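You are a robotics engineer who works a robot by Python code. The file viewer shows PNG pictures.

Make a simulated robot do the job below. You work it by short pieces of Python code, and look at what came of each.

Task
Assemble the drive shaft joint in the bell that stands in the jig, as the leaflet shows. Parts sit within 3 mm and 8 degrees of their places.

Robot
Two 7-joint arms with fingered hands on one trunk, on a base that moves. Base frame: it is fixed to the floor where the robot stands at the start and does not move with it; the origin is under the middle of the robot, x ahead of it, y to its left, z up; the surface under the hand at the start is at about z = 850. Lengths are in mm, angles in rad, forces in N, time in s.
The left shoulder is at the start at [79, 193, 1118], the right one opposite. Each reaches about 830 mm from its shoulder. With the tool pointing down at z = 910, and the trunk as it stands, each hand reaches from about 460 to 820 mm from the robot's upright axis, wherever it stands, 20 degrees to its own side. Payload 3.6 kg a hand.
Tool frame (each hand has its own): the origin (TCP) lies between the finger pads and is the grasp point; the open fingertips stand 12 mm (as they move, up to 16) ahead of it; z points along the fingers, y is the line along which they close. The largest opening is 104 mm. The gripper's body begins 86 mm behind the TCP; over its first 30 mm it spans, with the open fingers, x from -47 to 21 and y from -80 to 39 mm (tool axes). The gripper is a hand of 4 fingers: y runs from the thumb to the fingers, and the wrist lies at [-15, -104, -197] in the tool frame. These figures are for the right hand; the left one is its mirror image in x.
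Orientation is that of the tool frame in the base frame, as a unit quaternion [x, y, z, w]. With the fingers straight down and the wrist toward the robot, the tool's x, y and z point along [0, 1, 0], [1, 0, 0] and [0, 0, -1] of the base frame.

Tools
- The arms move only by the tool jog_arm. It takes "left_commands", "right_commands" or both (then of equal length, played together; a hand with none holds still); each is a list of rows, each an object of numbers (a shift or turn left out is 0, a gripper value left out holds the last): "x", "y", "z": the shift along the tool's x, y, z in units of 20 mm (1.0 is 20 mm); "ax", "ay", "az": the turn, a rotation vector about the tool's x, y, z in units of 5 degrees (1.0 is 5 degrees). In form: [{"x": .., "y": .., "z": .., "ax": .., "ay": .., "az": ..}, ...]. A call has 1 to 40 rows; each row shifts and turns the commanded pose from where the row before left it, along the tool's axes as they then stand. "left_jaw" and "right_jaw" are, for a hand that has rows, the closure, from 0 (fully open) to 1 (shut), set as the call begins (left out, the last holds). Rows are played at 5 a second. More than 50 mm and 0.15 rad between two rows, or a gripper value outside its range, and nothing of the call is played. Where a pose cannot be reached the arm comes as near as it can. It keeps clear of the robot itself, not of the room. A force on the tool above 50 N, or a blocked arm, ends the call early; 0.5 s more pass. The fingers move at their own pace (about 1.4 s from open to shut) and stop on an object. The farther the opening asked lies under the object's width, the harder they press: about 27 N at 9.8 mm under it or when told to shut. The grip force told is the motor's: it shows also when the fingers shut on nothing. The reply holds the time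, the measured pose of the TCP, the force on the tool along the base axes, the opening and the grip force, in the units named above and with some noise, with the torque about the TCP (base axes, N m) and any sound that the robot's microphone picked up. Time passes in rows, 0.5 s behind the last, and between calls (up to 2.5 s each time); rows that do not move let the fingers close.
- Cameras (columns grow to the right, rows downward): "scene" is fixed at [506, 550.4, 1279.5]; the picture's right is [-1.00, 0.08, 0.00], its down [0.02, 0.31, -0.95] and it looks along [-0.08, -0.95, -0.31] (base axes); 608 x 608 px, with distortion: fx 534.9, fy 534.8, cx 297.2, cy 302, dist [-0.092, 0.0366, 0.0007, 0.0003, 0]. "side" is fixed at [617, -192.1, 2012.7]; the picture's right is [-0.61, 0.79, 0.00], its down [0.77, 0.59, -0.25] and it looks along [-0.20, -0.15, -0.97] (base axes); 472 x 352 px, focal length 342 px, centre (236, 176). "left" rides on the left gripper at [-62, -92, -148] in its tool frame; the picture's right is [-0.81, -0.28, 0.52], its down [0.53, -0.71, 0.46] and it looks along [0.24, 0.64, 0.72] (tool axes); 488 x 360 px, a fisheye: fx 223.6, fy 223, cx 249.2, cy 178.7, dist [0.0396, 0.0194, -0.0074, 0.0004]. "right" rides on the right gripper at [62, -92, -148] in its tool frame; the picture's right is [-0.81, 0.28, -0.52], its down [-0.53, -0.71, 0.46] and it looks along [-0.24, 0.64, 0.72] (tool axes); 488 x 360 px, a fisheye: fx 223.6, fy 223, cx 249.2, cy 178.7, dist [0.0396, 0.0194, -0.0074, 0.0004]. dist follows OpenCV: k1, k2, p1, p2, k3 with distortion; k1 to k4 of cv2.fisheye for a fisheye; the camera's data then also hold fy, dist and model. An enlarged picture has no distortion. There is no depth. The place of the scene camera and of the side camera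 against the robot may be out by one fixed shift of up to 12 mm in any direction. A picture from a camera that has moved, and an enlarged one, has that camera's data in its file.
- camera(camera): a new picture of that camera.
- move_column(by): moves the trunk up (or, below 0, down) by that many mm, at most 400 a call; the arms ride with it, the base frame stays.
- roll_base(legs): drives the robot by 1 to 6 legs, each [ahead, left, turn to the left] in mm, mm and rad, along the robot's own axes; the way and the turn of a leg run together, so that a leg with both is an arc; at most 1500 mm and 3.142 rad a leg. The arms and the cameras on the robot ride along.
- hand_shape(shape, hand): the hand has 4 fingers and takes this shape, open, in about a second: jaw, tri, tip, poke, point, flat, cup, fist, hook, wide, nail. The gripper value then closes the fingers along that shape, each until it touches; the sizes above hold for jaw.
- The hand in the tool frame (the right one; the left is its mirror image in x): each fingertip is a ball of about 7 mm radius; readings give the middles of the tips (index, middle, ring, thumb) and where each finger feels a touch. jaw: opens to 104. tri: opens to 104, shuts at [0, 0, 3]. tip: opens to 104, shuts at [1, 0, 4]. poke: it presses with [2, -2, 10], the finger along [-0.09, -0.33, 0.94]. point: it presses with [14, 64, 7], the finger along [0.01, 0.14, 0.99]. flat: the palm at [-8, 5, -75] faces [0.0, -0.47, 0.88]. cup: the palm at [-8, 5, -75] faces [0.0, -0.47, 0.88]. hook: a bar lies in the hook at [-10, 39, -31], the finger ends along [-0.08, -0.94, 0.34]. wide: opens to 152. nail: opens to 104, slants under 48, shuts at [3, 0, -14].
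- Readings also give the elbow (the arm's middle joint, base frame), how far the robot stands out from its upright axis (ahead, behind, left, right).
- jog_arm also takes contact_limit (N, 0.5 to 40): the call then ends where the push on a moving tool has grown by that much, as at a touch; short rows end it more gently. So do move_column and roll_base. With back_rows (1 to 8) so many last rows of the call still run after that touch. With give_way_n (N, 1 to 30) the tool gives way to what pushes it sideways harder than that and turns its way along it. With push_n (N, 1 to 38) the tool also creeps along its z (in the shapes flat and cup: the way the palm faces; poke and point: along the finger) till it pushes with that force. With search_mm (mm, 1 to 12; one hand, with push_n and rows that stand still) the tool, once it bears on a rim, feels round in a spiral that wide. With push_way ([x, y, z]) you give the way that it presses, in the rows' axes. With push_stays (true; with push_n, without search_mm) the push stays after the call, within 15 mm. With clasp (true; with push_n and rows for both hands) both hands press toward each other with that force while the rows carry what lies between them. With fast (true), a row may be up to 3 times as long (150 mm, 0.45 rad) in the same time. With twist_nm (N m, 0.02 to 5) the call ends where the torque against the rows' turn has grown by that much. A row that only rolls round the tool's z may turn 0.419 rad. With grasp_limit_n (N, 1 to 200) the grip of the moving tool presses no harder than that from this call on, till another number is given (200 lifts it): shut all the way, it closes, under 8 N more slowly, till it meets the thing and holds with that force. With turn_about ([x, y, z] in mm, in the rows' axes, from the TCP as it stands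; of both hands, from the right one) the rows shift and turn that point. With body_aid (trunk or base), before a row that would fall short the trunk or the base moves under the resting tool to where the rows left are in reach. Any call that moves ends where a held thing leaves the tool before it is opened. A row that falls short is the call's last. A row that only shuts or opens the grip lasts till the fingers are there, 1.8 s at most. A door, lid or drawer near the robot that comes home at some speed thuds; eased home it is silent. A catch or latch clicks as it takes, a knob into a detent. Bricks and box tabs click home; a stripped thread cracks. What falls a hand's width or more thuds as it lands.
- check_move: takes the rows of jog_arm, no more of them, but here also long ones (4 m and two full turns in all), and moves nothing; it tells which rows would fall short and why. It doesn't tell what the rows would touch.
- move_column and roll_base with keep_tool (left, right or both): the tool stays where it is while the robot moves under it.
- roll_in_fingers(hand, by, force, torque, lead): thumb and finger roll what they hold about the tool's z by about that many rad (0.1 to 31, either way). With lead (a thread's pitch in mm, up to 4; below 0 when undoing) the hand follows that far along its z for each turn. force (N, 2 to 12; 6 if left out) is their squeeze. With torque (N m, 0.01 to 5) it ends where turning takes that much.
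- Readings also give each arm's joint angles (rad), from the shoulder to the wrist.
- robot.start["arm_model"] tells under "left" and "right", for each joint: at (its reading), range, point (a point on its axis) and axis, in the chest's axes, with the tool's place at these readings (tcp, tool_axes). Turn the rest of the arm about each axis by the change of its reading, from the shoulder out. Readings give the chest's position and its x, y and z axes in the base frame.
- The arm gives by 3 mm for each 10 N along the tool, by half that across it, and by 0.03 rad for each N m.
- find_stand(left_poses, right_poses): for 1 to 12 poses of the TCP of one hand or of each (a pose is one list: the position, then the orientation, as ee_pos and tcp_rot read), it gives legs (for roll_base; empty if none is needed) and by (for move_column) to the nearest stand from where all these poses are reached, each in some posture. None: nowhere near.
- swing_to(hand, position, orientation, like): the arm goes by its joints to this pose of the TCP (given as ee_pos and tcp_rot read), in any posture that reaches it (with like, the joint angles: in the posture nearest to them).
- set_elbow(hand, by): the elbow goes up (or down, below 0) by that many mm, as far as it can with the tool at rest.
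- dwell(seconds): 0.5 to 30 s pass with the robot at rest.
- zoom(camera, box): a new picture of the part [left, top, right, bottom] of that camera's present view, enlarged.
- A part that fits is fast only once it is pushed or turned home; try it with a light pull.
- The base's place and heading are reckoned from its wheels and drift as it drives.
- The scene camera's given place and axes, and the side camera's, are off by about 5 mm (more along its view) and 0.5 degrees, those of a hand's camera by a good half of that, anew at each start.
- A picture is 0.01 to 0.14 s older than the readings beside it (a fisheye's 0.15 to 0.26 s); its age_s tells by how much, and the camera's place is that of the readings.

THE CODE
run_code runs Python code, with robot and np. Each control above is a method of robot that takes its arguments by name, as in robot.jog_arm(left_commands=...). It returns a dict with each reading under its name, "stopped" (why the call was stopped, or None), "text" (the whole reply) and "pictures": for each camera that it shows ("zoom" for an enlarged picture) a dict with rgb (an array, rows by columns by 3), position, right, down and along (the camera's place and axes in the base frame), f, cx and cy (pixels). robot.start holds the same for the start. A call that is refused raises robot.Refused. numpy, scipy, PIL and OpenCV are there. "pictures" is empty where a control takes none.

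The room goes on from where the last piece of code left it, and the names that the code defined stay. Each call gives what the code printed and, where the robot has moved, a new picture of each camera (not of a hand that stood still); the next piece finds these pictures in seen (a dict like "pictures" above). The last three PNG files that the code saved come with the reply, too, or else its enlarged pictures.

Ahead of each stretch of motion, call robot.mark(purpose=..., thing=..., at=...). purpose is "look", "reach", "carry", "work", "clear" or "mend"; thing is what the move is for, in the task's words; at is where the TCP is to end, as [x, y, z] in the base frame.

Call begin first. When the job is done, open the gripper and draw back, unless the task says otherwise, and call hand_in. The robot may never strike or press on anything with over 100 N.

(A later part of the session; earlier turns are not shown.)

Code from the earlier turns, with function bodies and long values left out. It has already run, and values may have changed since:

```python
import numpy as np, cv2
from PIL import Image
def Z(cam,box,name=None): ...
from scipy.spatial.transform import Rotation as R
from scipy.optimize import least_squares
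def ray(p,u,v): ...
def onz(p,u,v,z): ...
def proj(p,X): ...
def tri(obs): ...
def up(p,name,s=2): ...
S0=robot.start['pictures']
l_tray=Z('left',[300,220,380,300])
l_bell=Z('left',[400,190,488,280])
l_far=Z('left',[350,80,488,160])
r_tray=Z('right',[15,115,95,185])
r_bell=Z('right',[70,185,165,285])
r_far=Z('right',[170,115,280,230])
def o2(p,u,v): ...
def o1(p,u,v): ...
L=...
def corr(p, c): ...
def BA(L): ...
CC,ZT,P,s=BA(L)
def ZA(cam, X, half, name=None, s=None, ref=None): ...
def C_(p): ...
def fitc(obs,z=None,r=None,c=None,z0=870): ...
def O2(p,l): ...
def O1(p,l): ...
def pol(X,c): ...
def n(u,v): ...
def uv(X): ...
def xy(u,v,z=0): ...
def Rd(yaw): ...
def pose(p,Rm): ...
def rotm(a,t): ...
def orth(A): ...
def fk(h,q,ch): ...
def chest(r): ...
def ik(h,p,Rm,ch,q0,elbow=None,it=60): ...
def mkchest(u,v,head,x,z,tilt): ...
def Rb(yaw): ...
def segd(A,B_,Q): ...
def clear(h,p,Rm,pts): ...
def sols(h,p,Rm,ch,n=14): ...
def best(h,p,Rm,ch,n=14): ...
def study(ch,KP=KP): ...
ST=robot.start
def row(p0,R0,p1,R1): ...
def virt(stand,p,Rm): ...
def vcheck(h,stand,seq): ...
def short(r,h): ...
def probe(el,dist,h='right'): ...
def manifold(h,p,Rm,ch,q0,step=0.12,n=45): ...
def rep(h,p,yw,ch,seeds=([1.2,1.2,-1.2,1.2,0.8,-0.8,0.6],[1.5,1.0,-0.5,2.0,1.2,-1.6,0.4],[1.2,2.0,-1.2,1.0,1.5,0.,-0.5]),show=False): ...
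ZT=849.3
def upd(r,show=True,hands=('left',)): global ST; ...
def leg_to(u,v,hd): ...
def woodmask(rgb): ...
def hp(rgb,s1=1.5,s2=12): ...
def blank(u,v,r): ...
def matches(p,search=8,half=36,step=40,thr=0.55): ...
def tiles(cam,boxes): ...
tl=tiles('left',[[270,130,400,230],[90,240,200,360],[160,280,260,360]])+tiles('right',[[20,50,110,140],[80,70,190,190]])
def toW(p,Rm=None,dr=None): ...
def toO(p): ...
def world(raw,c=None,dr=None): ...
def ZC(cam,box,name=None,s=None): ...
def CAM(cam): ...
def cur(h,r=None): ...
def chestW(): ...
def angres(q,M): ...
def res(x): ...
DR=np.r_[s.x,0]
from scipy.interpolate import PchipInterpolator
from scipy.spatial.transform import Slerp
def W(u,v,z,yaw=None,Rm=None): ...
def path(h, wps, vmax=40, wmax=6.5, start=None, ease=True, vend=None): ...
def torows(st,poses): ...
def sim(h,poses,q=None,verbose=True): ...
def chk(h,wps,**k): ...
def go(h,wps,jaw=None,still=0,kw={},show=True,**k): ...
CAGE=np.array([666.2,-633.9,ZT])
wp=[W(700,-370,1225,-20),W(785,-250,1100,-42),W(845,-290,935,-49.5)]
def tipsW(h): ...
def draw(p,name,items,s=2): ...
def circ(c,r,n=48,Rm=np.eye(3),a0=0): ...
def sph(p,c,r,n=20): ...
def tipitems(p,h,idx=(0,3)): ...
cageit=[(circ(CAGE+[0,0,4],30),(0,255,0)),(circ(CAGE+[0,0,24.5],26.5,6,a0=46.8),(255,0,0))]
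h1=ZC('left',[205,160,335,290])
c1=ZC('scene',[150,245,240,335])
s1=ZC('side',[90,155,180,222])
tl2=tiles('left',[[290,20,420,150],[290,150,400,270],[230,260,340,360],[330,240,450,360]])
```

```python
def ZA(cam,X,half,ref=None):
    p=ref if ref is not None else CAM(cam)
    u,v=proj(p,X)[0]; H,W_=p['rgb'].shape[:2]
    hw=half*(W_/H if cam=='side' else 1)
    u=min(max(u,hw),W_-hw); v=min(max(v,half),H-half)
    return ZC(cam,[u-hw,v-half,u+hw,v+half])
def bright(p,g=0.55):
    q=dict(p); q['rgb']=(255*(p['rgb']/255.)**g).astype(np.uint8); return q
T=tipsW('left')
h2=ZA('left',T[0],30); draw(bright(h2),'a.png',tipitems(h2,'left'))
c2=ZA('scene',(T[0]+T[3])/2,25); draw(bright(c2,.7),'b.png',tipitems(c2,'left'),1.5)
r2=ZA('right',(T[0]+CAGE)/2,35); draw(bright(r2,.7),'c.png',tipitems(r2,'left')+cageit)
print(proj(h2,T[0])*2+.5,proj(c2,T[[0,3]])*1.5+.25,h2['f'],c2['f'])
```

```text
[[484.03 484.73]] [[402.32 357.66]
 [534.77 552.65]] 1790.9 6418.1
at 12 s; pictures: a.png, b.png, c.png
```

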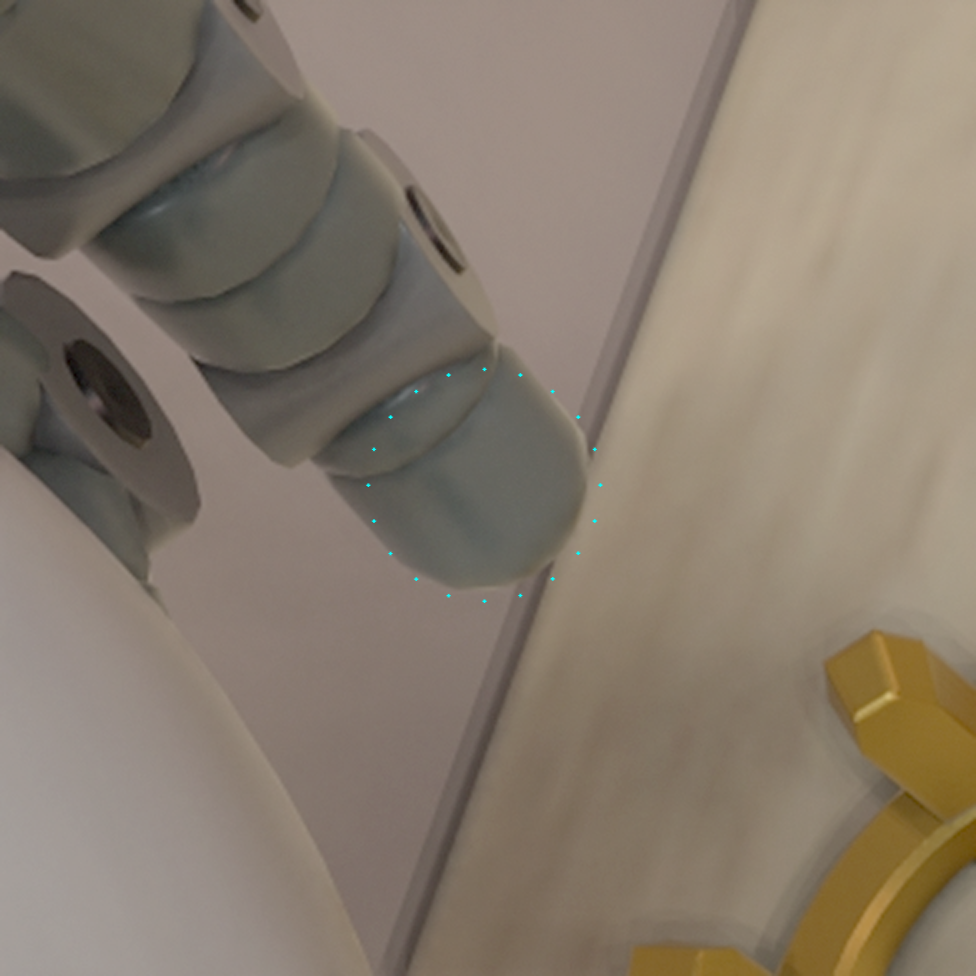

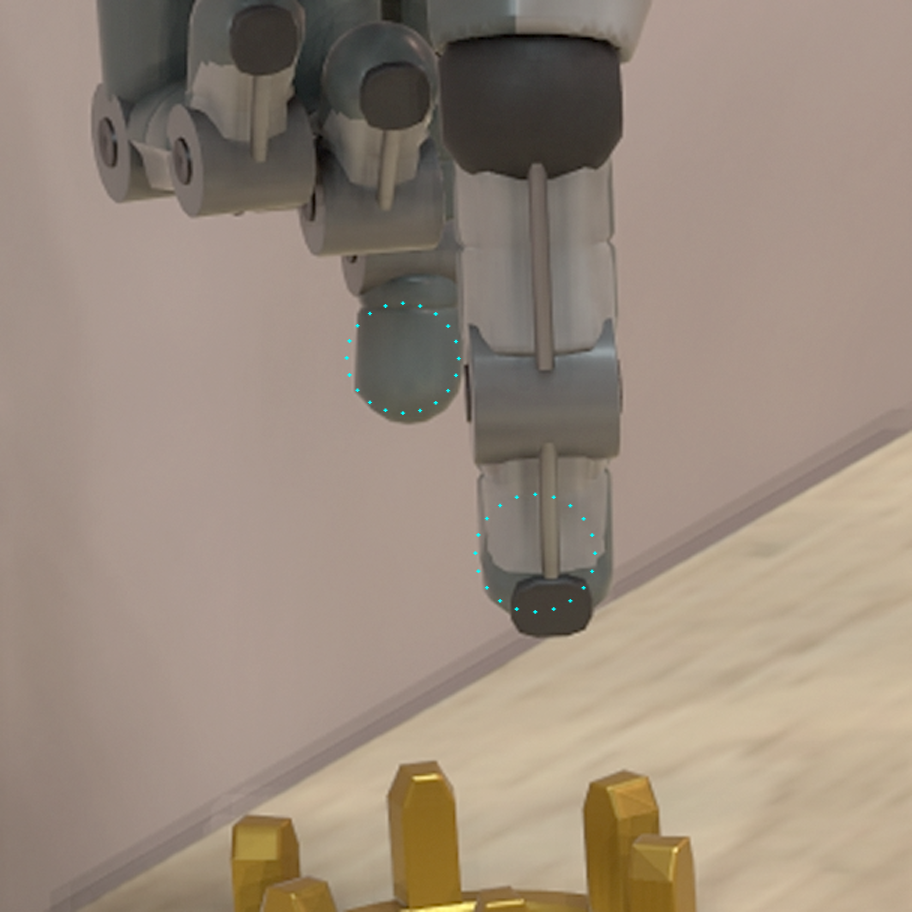

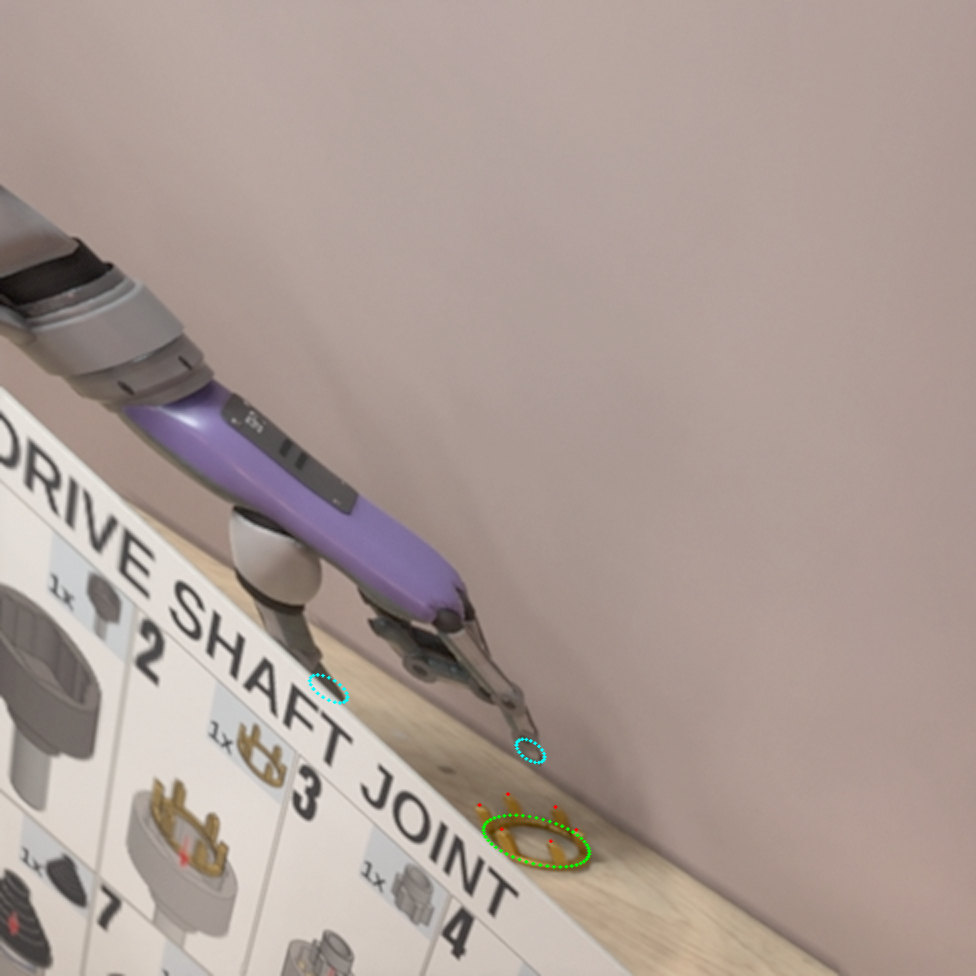

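```python
def ptobs(p,X,u,v): return (np.array(X,float),None,u,v,1.)
CAL=[]  # dict(raw, M, frame, pose id)
def addcal(p,M,frame,pid,sig=0.4):
    if len(M)>25: M=[M[i] for i in np.linspace(0,len(M)-1,25).astype(int)]
    if len(M): CAL.append(dict(raw=p.get('raw',p),M=M,frame=frame,pid=pid,sig=sig))
for p in (l_tray,l_bell,l_far,r_tray,r_bell,r_far):
    M=[ptobs(p,P[k],u,v) for k in L for (pp,u,v) in L[k] if pp is p]
    addcal(p,M,0,p['cam']+'0',0.3)
    addcal(p,matches(corr(p,CC[p['cam']])),0,p['cam']+'0',0.6)
for p in tl: addcal(p,matches(world(p['raw'])),1,p['cam']+'1',0.7)
for p in tl2: addcal(p,matches(world(p['raw']),search=10),1,'left2',0.5)
posts=circ(CAGE+[0,0,24.5],26.5,6,a0=46.8); print(proj(h1,posts)*2)
obs=[(343,357),(389,495),(533,487),(625,348),(562,220),(423,232)]
pp=proj(h1,posts)*2
addcal(h1,[ptobs(h1,posts[np.argmin(np.linalg.norm(pp-o,axis=1))],o[0]/2-.25,o[1]/2-.25) for o in obs],1,'left2',0.4)
TIPOBS=[]
def rawtips(h): 
    Rm=R.from_quat(ST[h+'_tcp_rot']).as_matrix(); return np.array([np.array(ST[h+'_ee_pos'])+Rm@np.array(t) for t in ST[h+'_fingertips']])
rt=rawtips('left')
TIPOBS.append(dict(raw=h2['raw'],X=rt[0],u=478/2-.25,v=478/2-.25,frame=1,pid='left2',sig=0.4))
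TIPOBS.append(dict(raw=c2['raw'],X=rt[0],u=408/1.5,v=368/1.5,frame=1,pid='left2',sig=0.5))
TIPOBS.append(dict(raw=c2['raw'],X=rt[3],u=546/1.5,v=558/1.5,frame=1,pid='left2',sig=0.8))
def shiftcam(q,n_,about):
    Rn=R.from_rotvec(n_[3:]).as_matrix(); q=dict(q); q['position']=about+Rn@(q['position']-about)+n_[:3]
    for k in('right','down','along'): q[k]=Rn@q[k]
    return q
FR={0:np.zeros(3),1:DR[:3].copy()}
def calib(verbose=True):
    global DR
    pids=sorted({c['pid'] for c in CAL}|{c['pid'] for c in TIPOBS}); frs=sorted(FR); nf=len(frs)
    def un(x):
        return dict(left=x[:6],right=x[6:12]),x[12],{f:x[13+3*i:16+3*i] for i,f in enumerate(frs)},{p:x[13+3*nf+6*i:19+3*nf+6*i] for i,p in enumerate(pids)}
    def res(x,det=False):
        C,tz,F,N=un(x); r=[]; info=[]
        for c in CAL:
            q=world(c['raw'],C[c['raw']['cam']],np.r_[F[c['frame']],tz]); q=shiftcam(q,N[c['pid']],q['position'])
            e=angres(q,c['M']); r.append(e.ravel()/c['sig']); info.append((c['pid'],len(e),round(float(np.sqrt((e**2).sum(1).mean())),2)))
        for c in TIPOBS:
            if c['raw']['cam'] in C:
                q=corr(c['raw'],C[c['raw']['cam']]); X=c['X']
            else: q=world(c['raw']); X=toW(c['X'],dr=np.r_[F[c['frame']],tz])+N[c['pid']][:3]
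            e=angres(q,[(X,None,c['u'],c['v'])]); r.append(e.ravel()/c['sig']); info.append(('tip',c['raw']['cam'],round(float(np.linalg.norm(e)),2)))
        for h in C: r.append(C[h]/np.array([2,2,2,.004,.004,.004]))
        for p in N: r.append(N[p]/np.array([.7,.7,.7,.002,.002,.002]))
        r.append(F[0]/np.array([2,2,.003])); r.append([tz/2])
        return info if det else np.concatenate(r)
    x0=np.r_[CC['left'],CC['right'],DR[3],np.concatenate([FR[f] for f in frs]),np.zeros(6*len(pids))]
    sc_=np.r_[np.tile([1,1,1,.002,.002,.002],2),1,np.tile([1,1,.002],nf),np.tile([1,1,1,.002,.002,.002],len(pids))]
    s=least_squares(res,x0,x_scale=sc_,loss='soft_l1',f_scale=2,max_nfev=15)
    C,tz,F,N=un(s.x); CC.update(C); FR.update(F); DR=np.r_[F[frs[-1]],tz]
    if verbose:
        for h in C: print(h,C[h][:3],np.degrees(C[h][3:]))
        print('tz',tz,{f:(F[f][:2],round(np.degrees(F[f][2]),3)) for f in F})
        for p in N: print(p,uv(N[p][:3]),np.degrees(N[p][3:]))
        print(res(s.x,True))
    return N
N=calib()
print(uv(cur('left')[0]))
```

```text
[[389.87 506.68]
 [537.26 511.21]
 [629.14 368.03]
 [564.63 239.74]
 [426.82 249.94]
 [343.56 374.89]]
left [-0.33  1.57  0.21] [-0.07  0.01  0.27]
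right [-0.93 -1.78  2.08] [0.01 0.08 0.03]
tz -0.450403472562853 {0: (array([-0.99, -1.2 ]), np.float64(0.031)), 1: (array([-4.5 , -3.58]), np.float64(-0.806))}
left0 [-0.16  0.38  2.08] [-0.01 -0.   -0.04]
left1 [ 0.13 -0.62 -1.23] [-0.02 -0.05 -0.03]
left2 [-0.52 -0.12 -0.16] [0.1  0.01 0.02]
right0 [ 0.12 -0.58  0.36] [-0.02 -0.01  0.06]
right1 [ 0.43  0.74 -0.51] [ 0.01 -0.01 -0.07]
[('left0', 10, 0.22), ('left0', 5, 0.4), ('left0', 8, 0.32), ('left0', 25, 0.3), ('left0', 6, 0.41), ('left0', 25, 0.29), ('right0', 10, 0.27), ('right0', 25, 1.16), ('right0', 8, 0.22), ('right0', 20, 0.3), ('right0', 6, 0.22), ('right0', 25, 0.29), ('left1', 25, 0.3), ('left1', 25, 0.38), ('left1', 25, 0.31), ('right1', 25, 0.77), ('right1', 25, 0.28), ('left2', 25, 0.17), ('left2', 5, 0.26), ('left2', 2, 0.64), ('left2', 25, 0.27), ('left2', 6, 1.28), ('tip', 'left', 0.09), ('tip', 'scene', 0.08), ('tip', 'scene', 0.9)]
[ 844.41 -286.65  935.75]
at 12 s; pictures: none, as the robot has not moved
```

```python
NOW={'left':None,'right':None}
def locate(h,boxes,search=6,keep=None,thr=0.55,extra=()):
    tl_=[ZC(h,b) for b in boxes]; data=[(p,matches(p,search=search,thr=thr,step=24)) for p in tl_]; data=[d for d in data if len(d[1])]+list(extra)
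    about=tl_[0]['position']
    def res(n_): return np.r_[np.concatenate([angres(shiftcam(p,n_,about),M).ravel()/0.4/np.sqrt(max(1,len(M)/15)) for p,M in data]),n_/np.array([1.5,1.5,1.5,.002,.002,.002])]
    s=least_squares(res,np.zeros(6),x_scale=[1,1,1,.002,.002,.002],loss='soft_l1',f_scale=1.5)
    n_=s.x; NOW[h]=(ST['time_s'],n_,about)
    print('locate',[len(M) for p,M in data],'shift uv',uv(n_[:3]),'rot',np.degrees(n_[3:]),'rms',[round(float(np.sqrt((angres(shiftcam(p,n_,about),M)**2).sum(1).mean())),2) for p,M in data],'true tcp',uv(true(h)[0]))
    if keep:
        for p,M in data: addcal(p,M,max(FR),keep,0.5)
    return n_
def true(h):
    p,Rm=cur(h)
    if NOW[h] is None or NOW[h][0]!=ST['time_s']: return p,Rm
    _,n_,about=NOW[h]; Rn=R.from_rotvec(n_[3:]).as_matrix(); return about+Rn@(p-about)+n_[:3],Rn@Rm
def fix(p):
    q=world(p['raw']); h=p['raw']['cam']
    if h in NOW and NOW[h] is not None and NOW[h][0]==ST['time_s']: q=shiftcam(q,NOW[h][1],NOW[h][2])
    return q
def tipsW(h):
    p,Rm=true(h); return np.array([p+Rm@np.array(t) for t in ST[h+'_fingertips']])
locate('left',[[290,20,420,150],[280,120,400,270],[230,240,360,360],[330,220,460,360]])
h1=fix(ZC('left',[243,180,313,250])); draw(bright(h1),'a.png',cageit+[(circ(CAGE+[0,0,4.5],22.7),(0,255,0))])
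```

```text
locate [243, 63, 11, 91] shift uv [-0.63  0.09 -0.71] rot [0.04 0.03 0.03] rms [0.1, 0.12, 0.45, 0.19] true tcp [ 843.67 -286.43  934.94]
at 12 s; pictures: a.png
```

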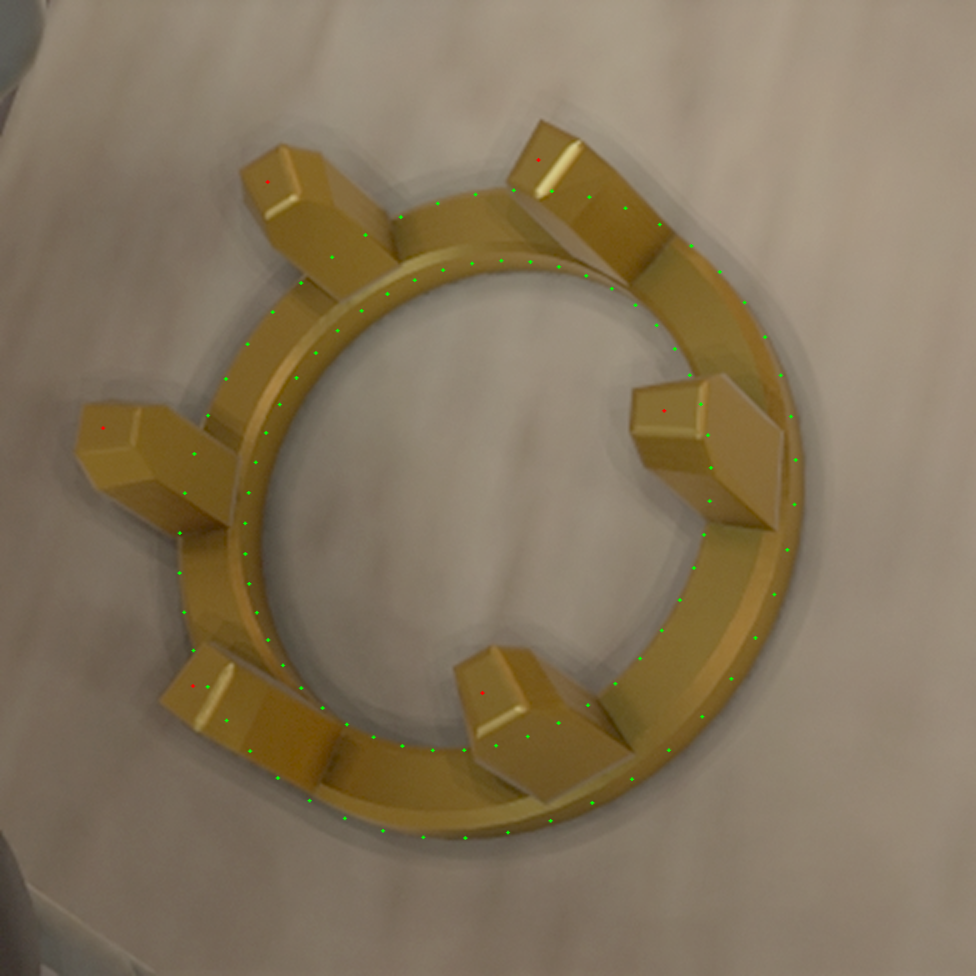

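```python
CAL[:]=[c for c in CAL if not (c['pid']=='left2' and len(c['M'])==6)]
_path=path
def path(h,wps,start=None,**k): return _path(h,wps,start=start if start is not None else true(h),**k)
cu=uv(CAGE)
wp=[W(cu[0]-1,cu[1]+1,897,-49.45),W(cu[0],cu[1],872.8,-49.45)]
o=sim('left',path('left',wp,vmax=18)[1])
sc0=CAM('scene'); print('elbow bottom z', onz(sc0,322,282,0)[:1]*0, (lambda o_,d:(o_+d*np.dot(toW(ST['left_elbow'])-o_,d))[2])(*ray(sc0,322,282)))
if o[-1][2][2]>1040:
    go('left',wp,vmax=18)
    locate('left',[[290,20,430,150],[300,120,430,280],[250,260,360,360],[340,220,470,360]],keep='left3')
    h1=fix(ZC('left',[200,170,330,300])); draw(bright(h1),'a.png',cageit+tipitems(h1,'left'))
    c1=ZA('scene',CAGE+[0,0,25],28); draw(c1,'b.png',cageit+tipitems(c1,'left'),1.5)
```

```text
sim err 0.0 min leaflet clearance 59 lowest elbow 1060.0 end elbow [ 521. -193. 1060.] [ 1.87  0.42 -1.06  0.7   1.53 -1.15 -0.74]
elbow bottom z [-0.] 1028.5050345347013
stopped: None t 13.2
left uv [ 864.43 -314.44  872.15] yaw -49.8 tilt [-0.11 -0.02] F [0.0, -0.7, -1.2] T [0.02, -0.02, 0.0] gap 72.7 grip 0.0 elbow [ 517. -186. 1060.] q [ 1.87  0.41 -1.04  0.7   1.52 -1.16 -0.75]
  tips [[-0.1, 45.2, 3.7], [8.7, -4.9, -47.6], [23.8, -7.6, -55.1], [0.7, -45.8, 3.2]]
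  extra {"left joints allow a turn about the tool's z of": [0.175, -2.094]}
locate [181, 22, 36] shift uv [-0.4   1.13  1.5 ] rot [-0.01  0.05  0.01] rms [0.12, 0.24, 0.28] true tcp [ 863.92 -313.38  873.59]
at 13 s; pictures: scene, left, side, a.png, b.png
```

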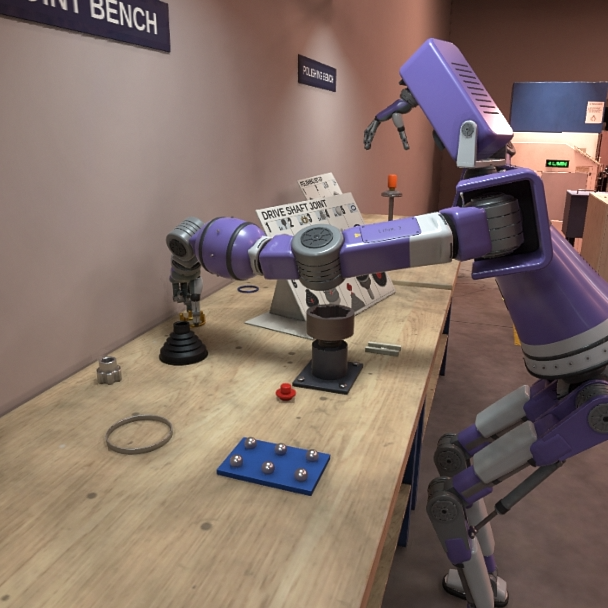

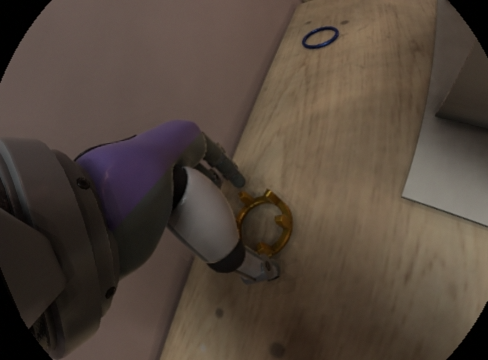

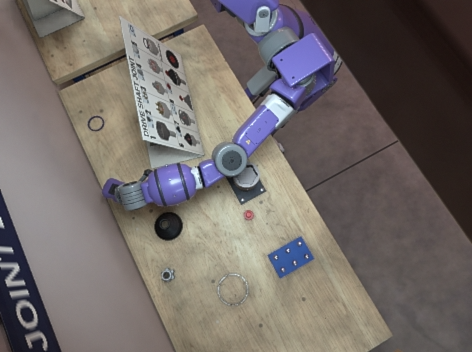

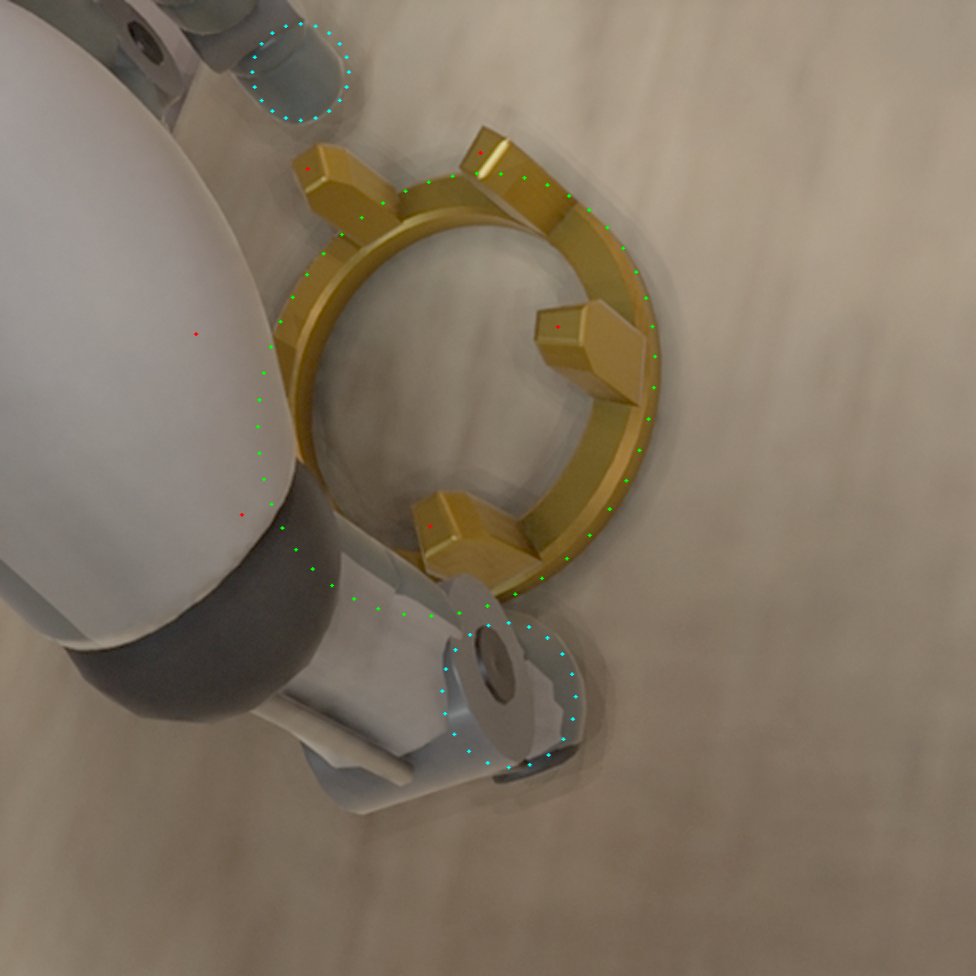

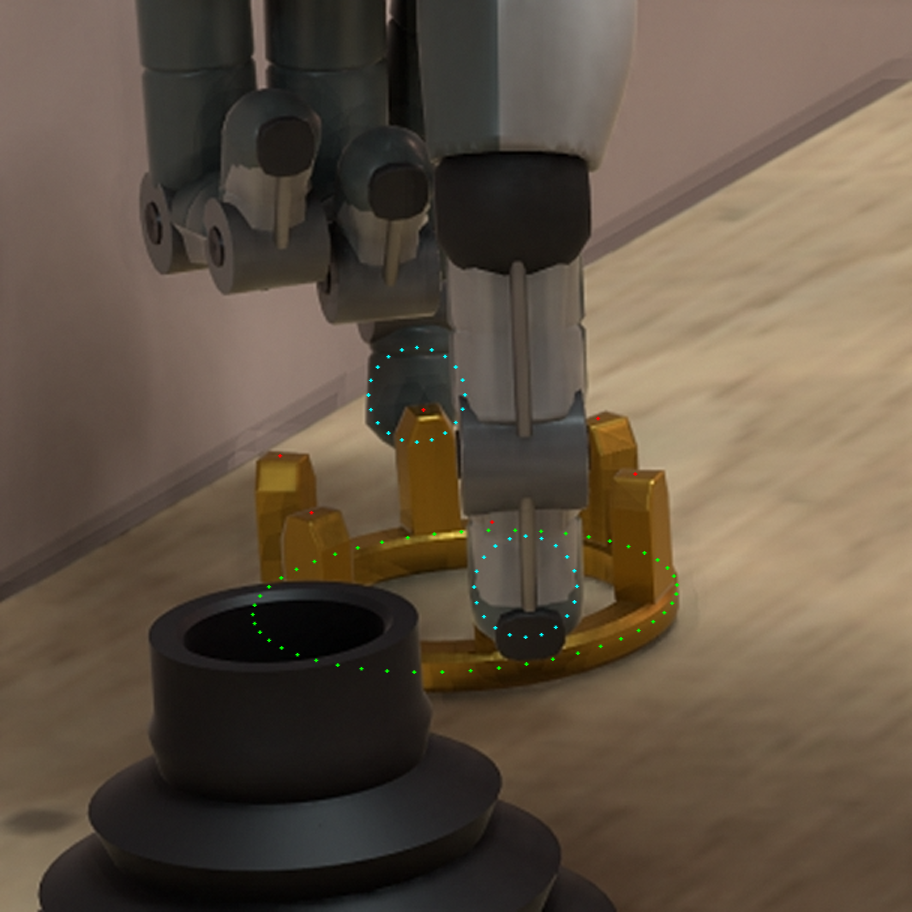

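```python
go('left',[W(cu[0]-0.1,cu[1]-0.1,873.2,-49.45)],jaw=0.6,still=4,kw=dict(grasp_limit_n=7.5))
print([l for l in ST['text'].split('\n') if 'touch' in l or 'feel' in l])
locate('left',[[290,20,430,150],[300,120,430,280],[250,260,360,360],[340,220,470,360]],keep='left4')
h1=fix(ZC('left',[210,175,320,285])); draw(bright(h1),'a.png',cageit+tipitems(h1,'left'))
c1=ZA('scene',CAGE+[0,0,25],28); draw(c1,'b.png',cageit+tipitems(c1,'left'),1.5)
```

```text
stopped: None t 14.7
left uv [ 866.2  -312.72  871.45] yaw -49.5 tilt [0. 0.] F [-0.4, 0.3, 0.1] T [0.02, 0.02, -0.02] gap 53.9 grip 7.6 elbow [ 519. -185. 1062.] q [ 1.87  0.41 -1.04  0.68  1.52 -1.16 -0.75]
  tips [[0.0, 34.1, 4.1], [8.9, -4.2, -53.7], [24.7, -7.2, -61.7], [-0.8, -35.3, 3.1]]
  extra {'left_mean force': [-0.1, 0.08, 0.17], 'left_touch': [[0.1, 29.0, 4.7], None, None, [-0.4, -30.6, 2.9]], 'right_mean force': [0.17, -0.24, -0.07], "left joints allow a turn about the tool's z of": [0.175, -2.094]}
['left_touch: [[0.1, 29.0, 4.7], -, -, [-0.4, -30.6, 2.9]]']
locate [177, 23, 18] shift uv [-0.46  0.83 -1.08] rot [-0.07  0.06 -0.03] rms [0.1, 0.23, 0.15] true tcp [ 865.65 -312.18  870.38]
at 15 s; pictures: scene, left, side, a.png, b.png
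```

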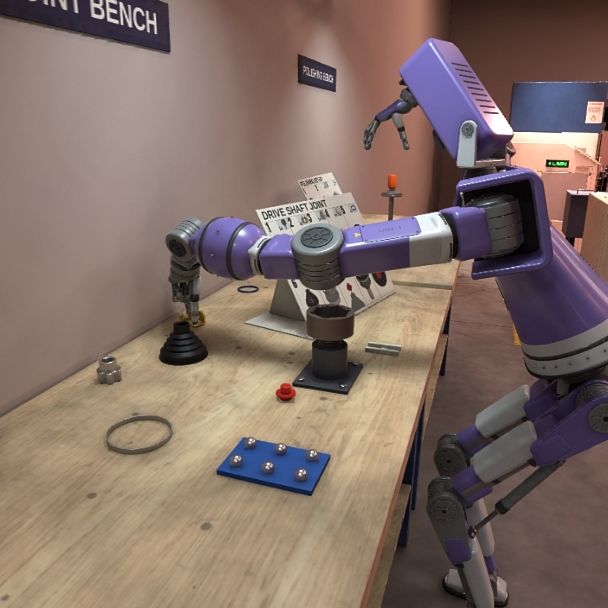

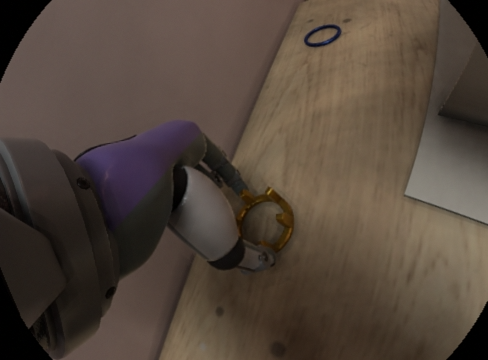

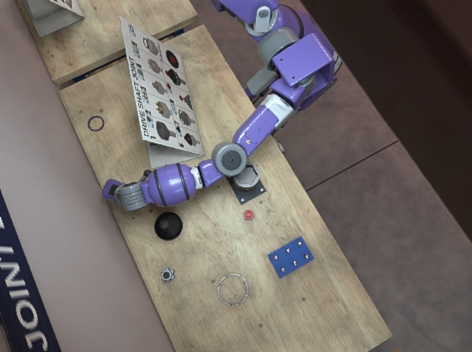

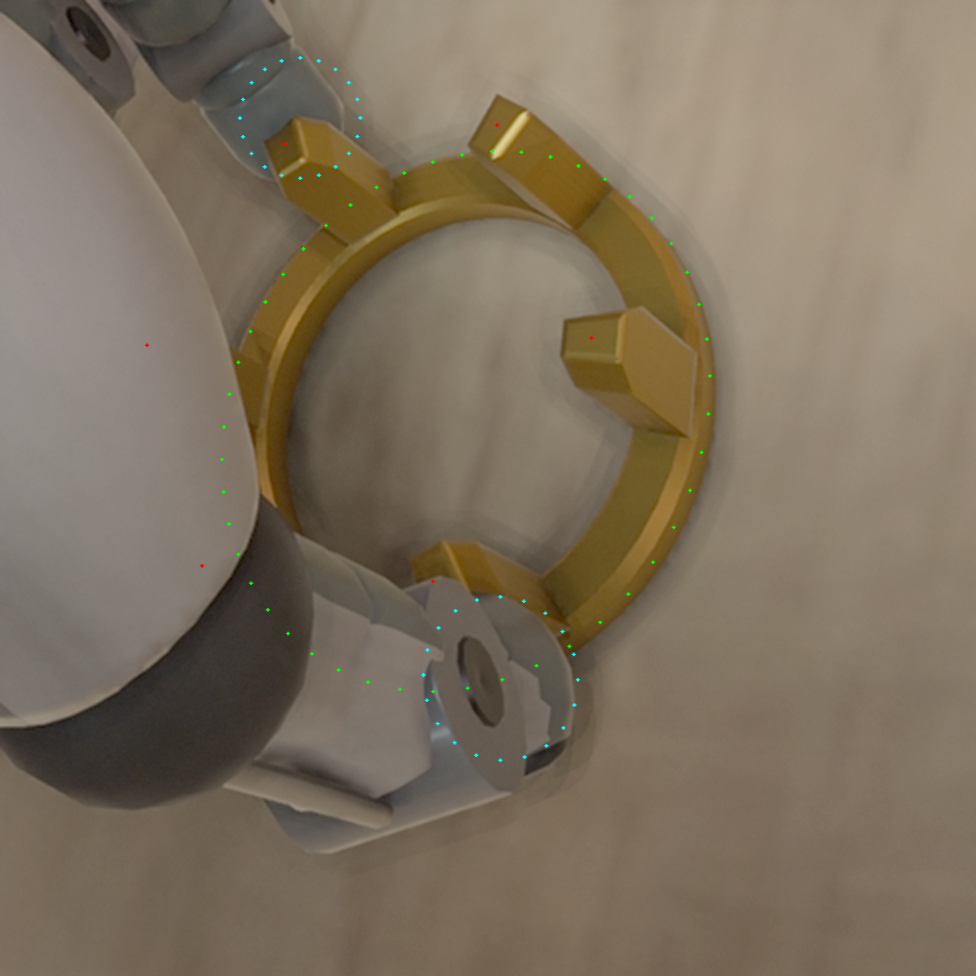

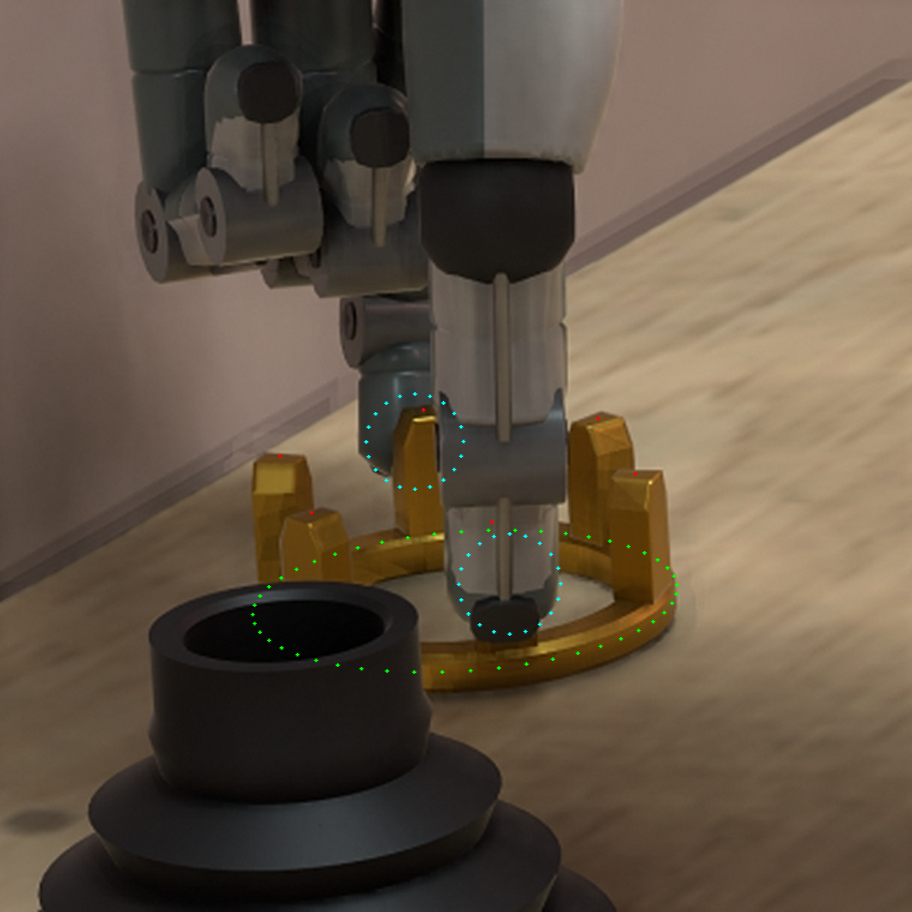

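```python
def camintool(h,st,raw):
    Rm=R.from_quat(st[h+'_tcp_rot']).as_matrix(); return Rm.T@(raw['position']-np.array(st[h+'_ee_pos'])),Rm.T@np.stack([raw['right'],raw['down'],raw['along']],1)
np.set_printoptions(precision=3)
print(camintool('left',robot.start,S0['left'])); print(camintool('left',ST,h1['raw'])); print(camintool('right',robot.start,S0['right']))
print(seen['left']['position'],h1['raw']['position'])
np.set_printoptions(precision=2)
print(uv(fix(h1)['position']))
print(ST['text'])
```

```text
(array([ -62.3,  -91.7, -146.6]), array([[-0.811,  0.532,  0.244],
       [-0.275, -0.714,  0.644],
       [ 0.517,  0.455,  0.725]]))
(array([ -62.199,  -93.282, -149.9  ]), array([[-0.811,  0.531,  0.246],
       [-0.274, -0.715,  0.643],
       [ 0.518,  0.454,  0.725]]))
(array([  60.809,  -91.291, -147.843]), array([[-0.81 , -0.534, -0.244],
       [ 0.277, -0.713,  0.644],
       [-0.518,  0.454,  0.725]]))
[ 585.5 -551.2 1021.8] [ 585.5 -551.2 1021.8]
[ 758.12 -280.02 1019.57]
time_s: 14.7
left_ee_pos: [673.0, -621.3, 871.9]
left_tcp_rot: [0.988, 0.153, 0.0, 0.0]
left_ft_force: [-0.4, 0.3, 0.1]
left_mean force: [-0.1, 0.08, 0.17]
left_torque: [0.02, 0.02, -0.02]
left_finger_gap: 53.9
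left_grasp_force: 7.6
left_shape: tip
left_fingertips: [[0.0, 34.1, 4.1], [8.9, -4.2, -53.7], [24.7, -7.2, -61.7], [-0.8, -35.3, 3.1]]
left_touch: [[0.1, 29.0, 4.7], -, -, [-0.4, -30.6, 2.9]]
left_joint angles: [1.873, 0.412, -1.037, 0.682, 1.515, -1.157, -0.749]
left_elbow: [400.5, -377.8, 1062.3]
right_ee_pos: [131.1, -1077.2, 1234.3]
right_tcp_rot: [0.832, 0.554, 0.001, 0.0]
right_ft_force: [-1.1, -0.5, -1.1]
right_mean force: [0.17, -0.24, -0.07]
right_torque: [-0.03, 0.01, 0.0]
right_finger_gap: 103.4
right_grasp_force: 0.1
right_shape: jaw
right_fingertips: [[6.4, 57.6, 2.8], [-11.4, 59.2, 3.8], [-28.4, 58.8, -0.4], [0.0, -58.9, 2.3]]
right_joint angles: [0.756, 1.868, 0.576, 1.569, 1.84, -1.686, 0.159]
right_elbow: [-165.2, -990.0, 1229.7]
left joints allow a turn about the tool's z of: [0.175, -2.094]
trunk travel left (down, up): [-350.0, 186.0]
robot x, y, heading: [-53.7, -512.2, -0.391]
stands out: [770.0, 273.0, 377.0, 557.0]
chest position: [4.1, -532.5, 1129.6]
chest axes: [[0.7858, -0.329, -0.5237], [0.3862, 0.9224, 0.0], [0.4831, -0.2023, 0.8519]]
at 15 s; pictures: none, as the robot has not moved
```

```python
AX={'left':orth(np.array([[-0.811,0.532,0.244],[-0.275,-0.714,0.644],[0.517,0.455,0.725]])),'right':orth(np.array([[-0.811,-0.532,-0.244],[0.275,-0.714,0.644],[-0.517,0.455,0.725]]))}
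PX={'left':np.array([-62,-92,-148.]),'right':np.array([62,-92,-148.])}
def toolofraw(raw):
    h=raw['cam']; A=orth(np.stack([raw['right'],raw['down'],raw['along']],1)); Rm=A@AX[h].T; return raw['position']-Rm@PX[h],Rm
def toolofcam(q):
    h=q['raw']['cam']; c=CC[h]; A=np.stack([q['right'],q['down'],q['along']],1)
    A0=A@R.from_rotvec(c[3:]).as_matrix().T; p0=q['position']-A0@c[:3]; Rm=A0@AX[h].T; return p0-Rm@PX[h],Rm
p2,R2=toolofraw(h2['raw']); tp=np.array([[-0.1,45.2,3.7],[0.7,-45.8,3.2]])
TIPOBS[0]['X']=p2+R2@tp[0]; TIPOBS[1]['X']=p2+R2@tp[0]; TIPOBS[2]['X']=p2+R2@tp[1]
T=np.array(ST['left_fingertips']); p4,R4=toolofraw(h1['raw'])
TIPOBS.append(dict(raw=c1['raw'],X=p4+R4@T[0],u=405/1.5,v=433/1.5,frame=1,pid='left4',sig=0.7))
TIPOBS.append(dict(raw=c1['raw'],X=p4+R4@T[3],u=503/1.5,v=575/1.5,frame=1,pid='left4',sig=0.9))
N=calib()
def locate(h,boxes,search=6,keep=None,thr=0.55,extra=()):
    tl_=[ZC(h,b) for b in boxes]; data=[(p,matches(p,search=search,thr=thr,step=24)) for p in tl_]; data=[d for d in data if len(d[1])]+list(extra)
    about=tl_[0]['position']
    def res(n_): return np.r_[np.concatenate([angres(shiftcam(p,n_,about),M).ravel()/0.4/np.sqrt(max(1,len(M)/15)) for p,M in data]),n_/np.array([1.5,1.5,1.5,.002,.002,.002])]
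    s=least_squares(res,np.zeros(6),x_scale=[1,1,1,.002,.002,.002],loss='soft_l1',f_scale=1.5)
    n_=s.x; NOW[h]=(ST['time_s'],n_,about,toolofcam(shiftcam(tl_[0],n_,about)))
    print('locate',[len(M) for p,M in data],'shift uv',uv(n_[:3]),'rot',np.degrees(n_[3:]),'rms',[round(float(np.sqrt((angres(shiftcam(p,n_,about),M)**2).sum(1).mean())),2) for p,M in data],'true tcp',uv(true(h)[0]),'fk',uv(fkW(h)[0]))
    if keep:
        for p,M in data: addcal(p,M,max(FR),keep,0.5)
    return n_
def fkW(h): return fk(h,np.array(ST[h+'_joint angles']),chestW())[:2]
def true(h):
    if NOW[h] is None or NOW[h][0]!=ST['time_s']: return cur(h)
    return NOW[h][3]
locate('left',[[290,20,430,150],[300,120,430,280],[250,260,360,360],[340,220,470,360]])
pT,RT=true('left'); print('cage bottom centre in tool',RT.T@(CAGE-pT))
h1=fix(h1); draw(bright(h1),'a.png',cageit+tipitems(h1,'left'))
BELL=np.array([387.14,-330.85,973.8]); bu=uv(BELL); print(bu)
wp=[W(855,-298,930,-49.5),W(770,-215,1005,-52),W(600,-150,1030,-57),W(bu[0],bu[1],1010,-60)]
chk('left',wp);
```

```text
left [ 0.15  1.3  -0.3 ] [-0.04  0.04  0.25]
right [-0.37 -1.3   1.79] [-0.    0.08  0.04]
tz -0.7440120596700299 {0: (array([-0.62, -0.67]), np.float64(0.047)), 1: (array([-3.81, -3.11]), np.float64(-0.791))}
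left0 [-0.17  0.44  2.09] [ 0.03  0.01 -0.04]
left1 [-0.01 -0.73 -1.13] [ 0.03 -0.05 -0.03]
left2 [-0.19 -0.65 -0.56] [0.09 0.02 0.03]
left3 [-0.05  0.51  1.51] [0.01 0.03 0.01]
left4 [-0.06  0.2  -0.94] [-0.03  0.05 -0.03]
right0 [ 0.14 -0.56  0.37] [-0.02 -0.01  0.06]
right1 [ 0.34  0.63 -0.48] [ 0.01 -0.01 -0.08]
[('left0', 10, 0.23), ('left0', 5, 0.4), ('left0', 8, 0.32), ('left0', 25, 0.3), ('left0', 6, 0.41), ('left0', 25, 0.29), ('right0', 10, 0.27), ('right0', 25, 1.16), ('right0', 8, 0.22), ('right0', 20, 0.3), ('right0', 6, 0.22), ('right0', 25, 0.29), ('left1', 25, 0.3), ('left1', 25, 0.38), ('left1', 25, 0.32), ('right1', 25, 0.76), ('right1', 25, 0.28), ('left2', 25, 0.1), ('left2', 5, 0.21), ('left2', 2, 0.52), ('left2', 25, 0.17), ('left3', 25, 0.11), ('left3', 22, 0.24), ('left3', 25, 0.29), ('left4', 25, 0.09), ('left4', 23, 0.23), ('left4', 18, 0.16), ('tip', 'left', 0.21), ('tip', 'scene', 0.16), ('tip', 'scene', 0.92), ('tip', 'scene', 0.23), ('tip', 'scene', 0.09)]
locate [176, 23, 21] shift uv [-0.12  0.24 -0.96] rot [-0.04  0.03 -0.03] rms [0.09, 0.27, 0.17] true tcp [ 865.57 -310.57  872.14] fk [ 867.05 -311.13  872.7 ]
cage bottom centre in tool [-1.25  0.69 22.84]
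[ 487.6  -146.91  973.8 ]
sim err 0.1 min leaflet clearance 63 lowest elbow 1068.0 end elbow [ 166.    4. 1169.] [ 1.68  1.9  -0.93  2.13  2.27 -1.22 -0.82]
14 rows: ok
at 15 s; pictures: scene, side, a.png
```

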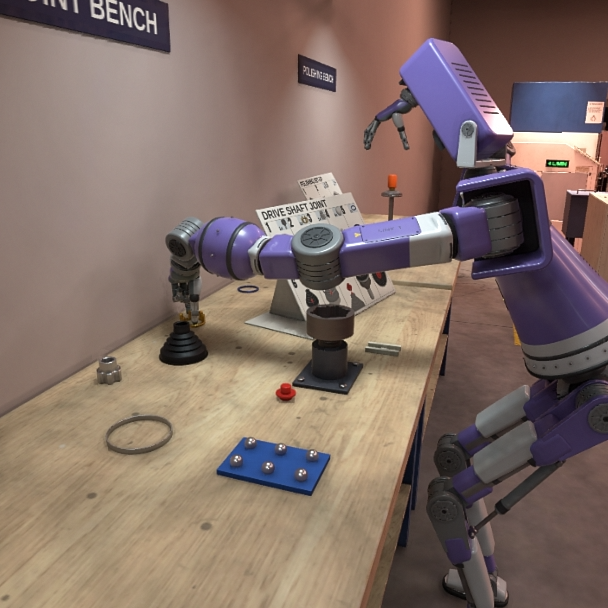

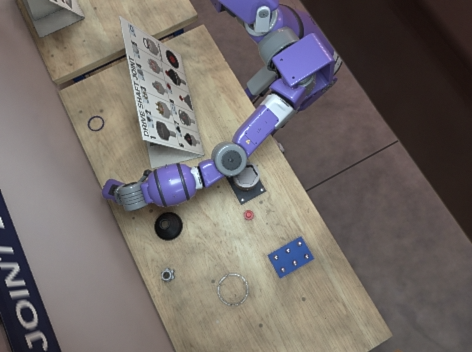

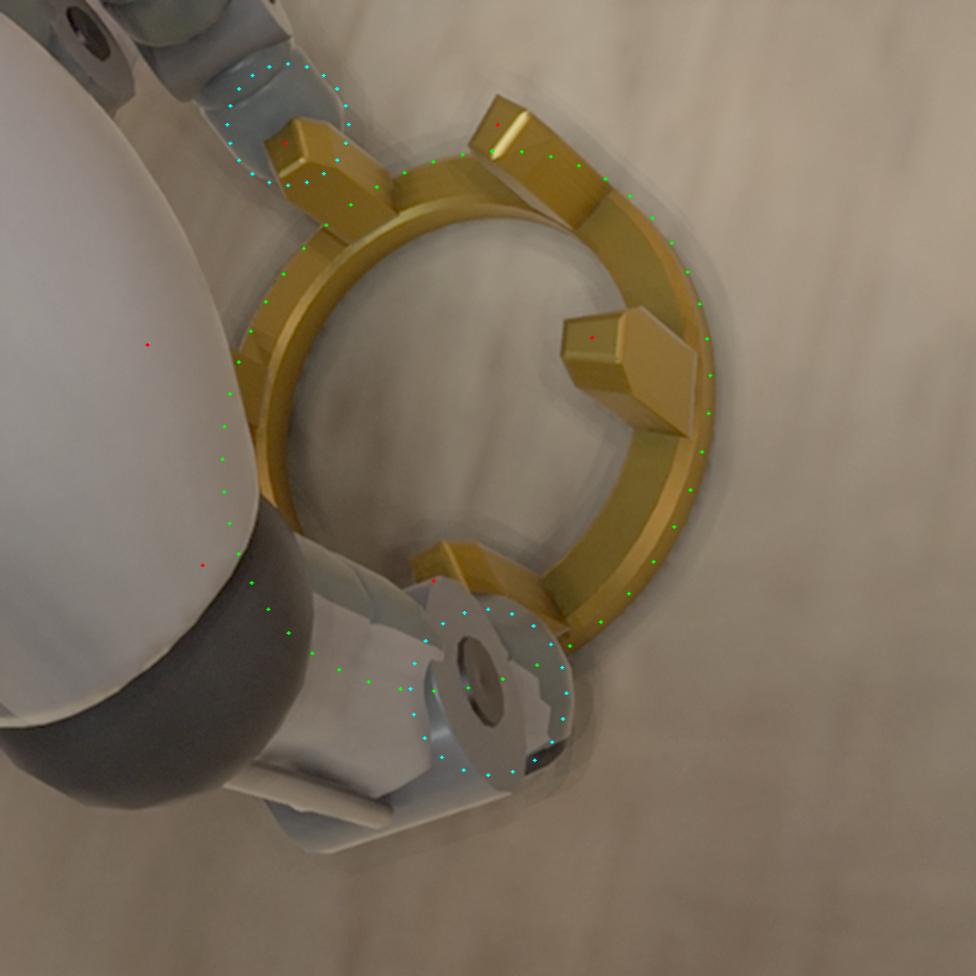

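```python
CAGE_T=RT.T@(CAGE-pT); h_cage_ref=h1
def tgt(Xw,Xt,yaw): Rm=Rb(yaw); return (np.array(Xw)-Rm@np.array(Xt),Rm)
robot.mark(purpose='carry',thing='cage',at=[float(a) for a in toO(BELL+[0,0,13])])
wp=[W(860,-304,925,-49.5),W(770,-215,1005,-52),W(600,-150,1030,-57),tgt(BELL+[0,0,9],CAGE_T,-59.9)]
go('left',wp)
h1=ZC('left',[190,150,350,310]); up(bright(h1),'a.png')
c1=ZA('scene',BELL+[0,0,10],35); up(c1,'b.png',1)
```

```text
stopped: None t 18.1
left uv [ 488.77 -146.5  1004.76] yaw -60.0 tilt [0.22 0.13] F [0.5, -0.6, -0.9] T [-0.02, 0.01, -0.01] gap 53.7 grip 7.5 elbow [ 163.   11. 1163.] q [ 1.69  1.89 -0.93  2.13  2.26 -1.23 -0.81]
  tips [[0.0, 34.1, 4.1], [8.9, -3.4, -58.4], [26.1, -5.9, -64.7], [0.0, -34.9, 2.7]]
  extra {'left_touch': [[-0.3, 29.3, 4.1], None, None, [0.1, -30.1, 3.3]], "left joints allow a turn about the tool's z of": [1.222, -1.047]}
at 18 s; pictures: scene, left, side, a.png, b.png
```

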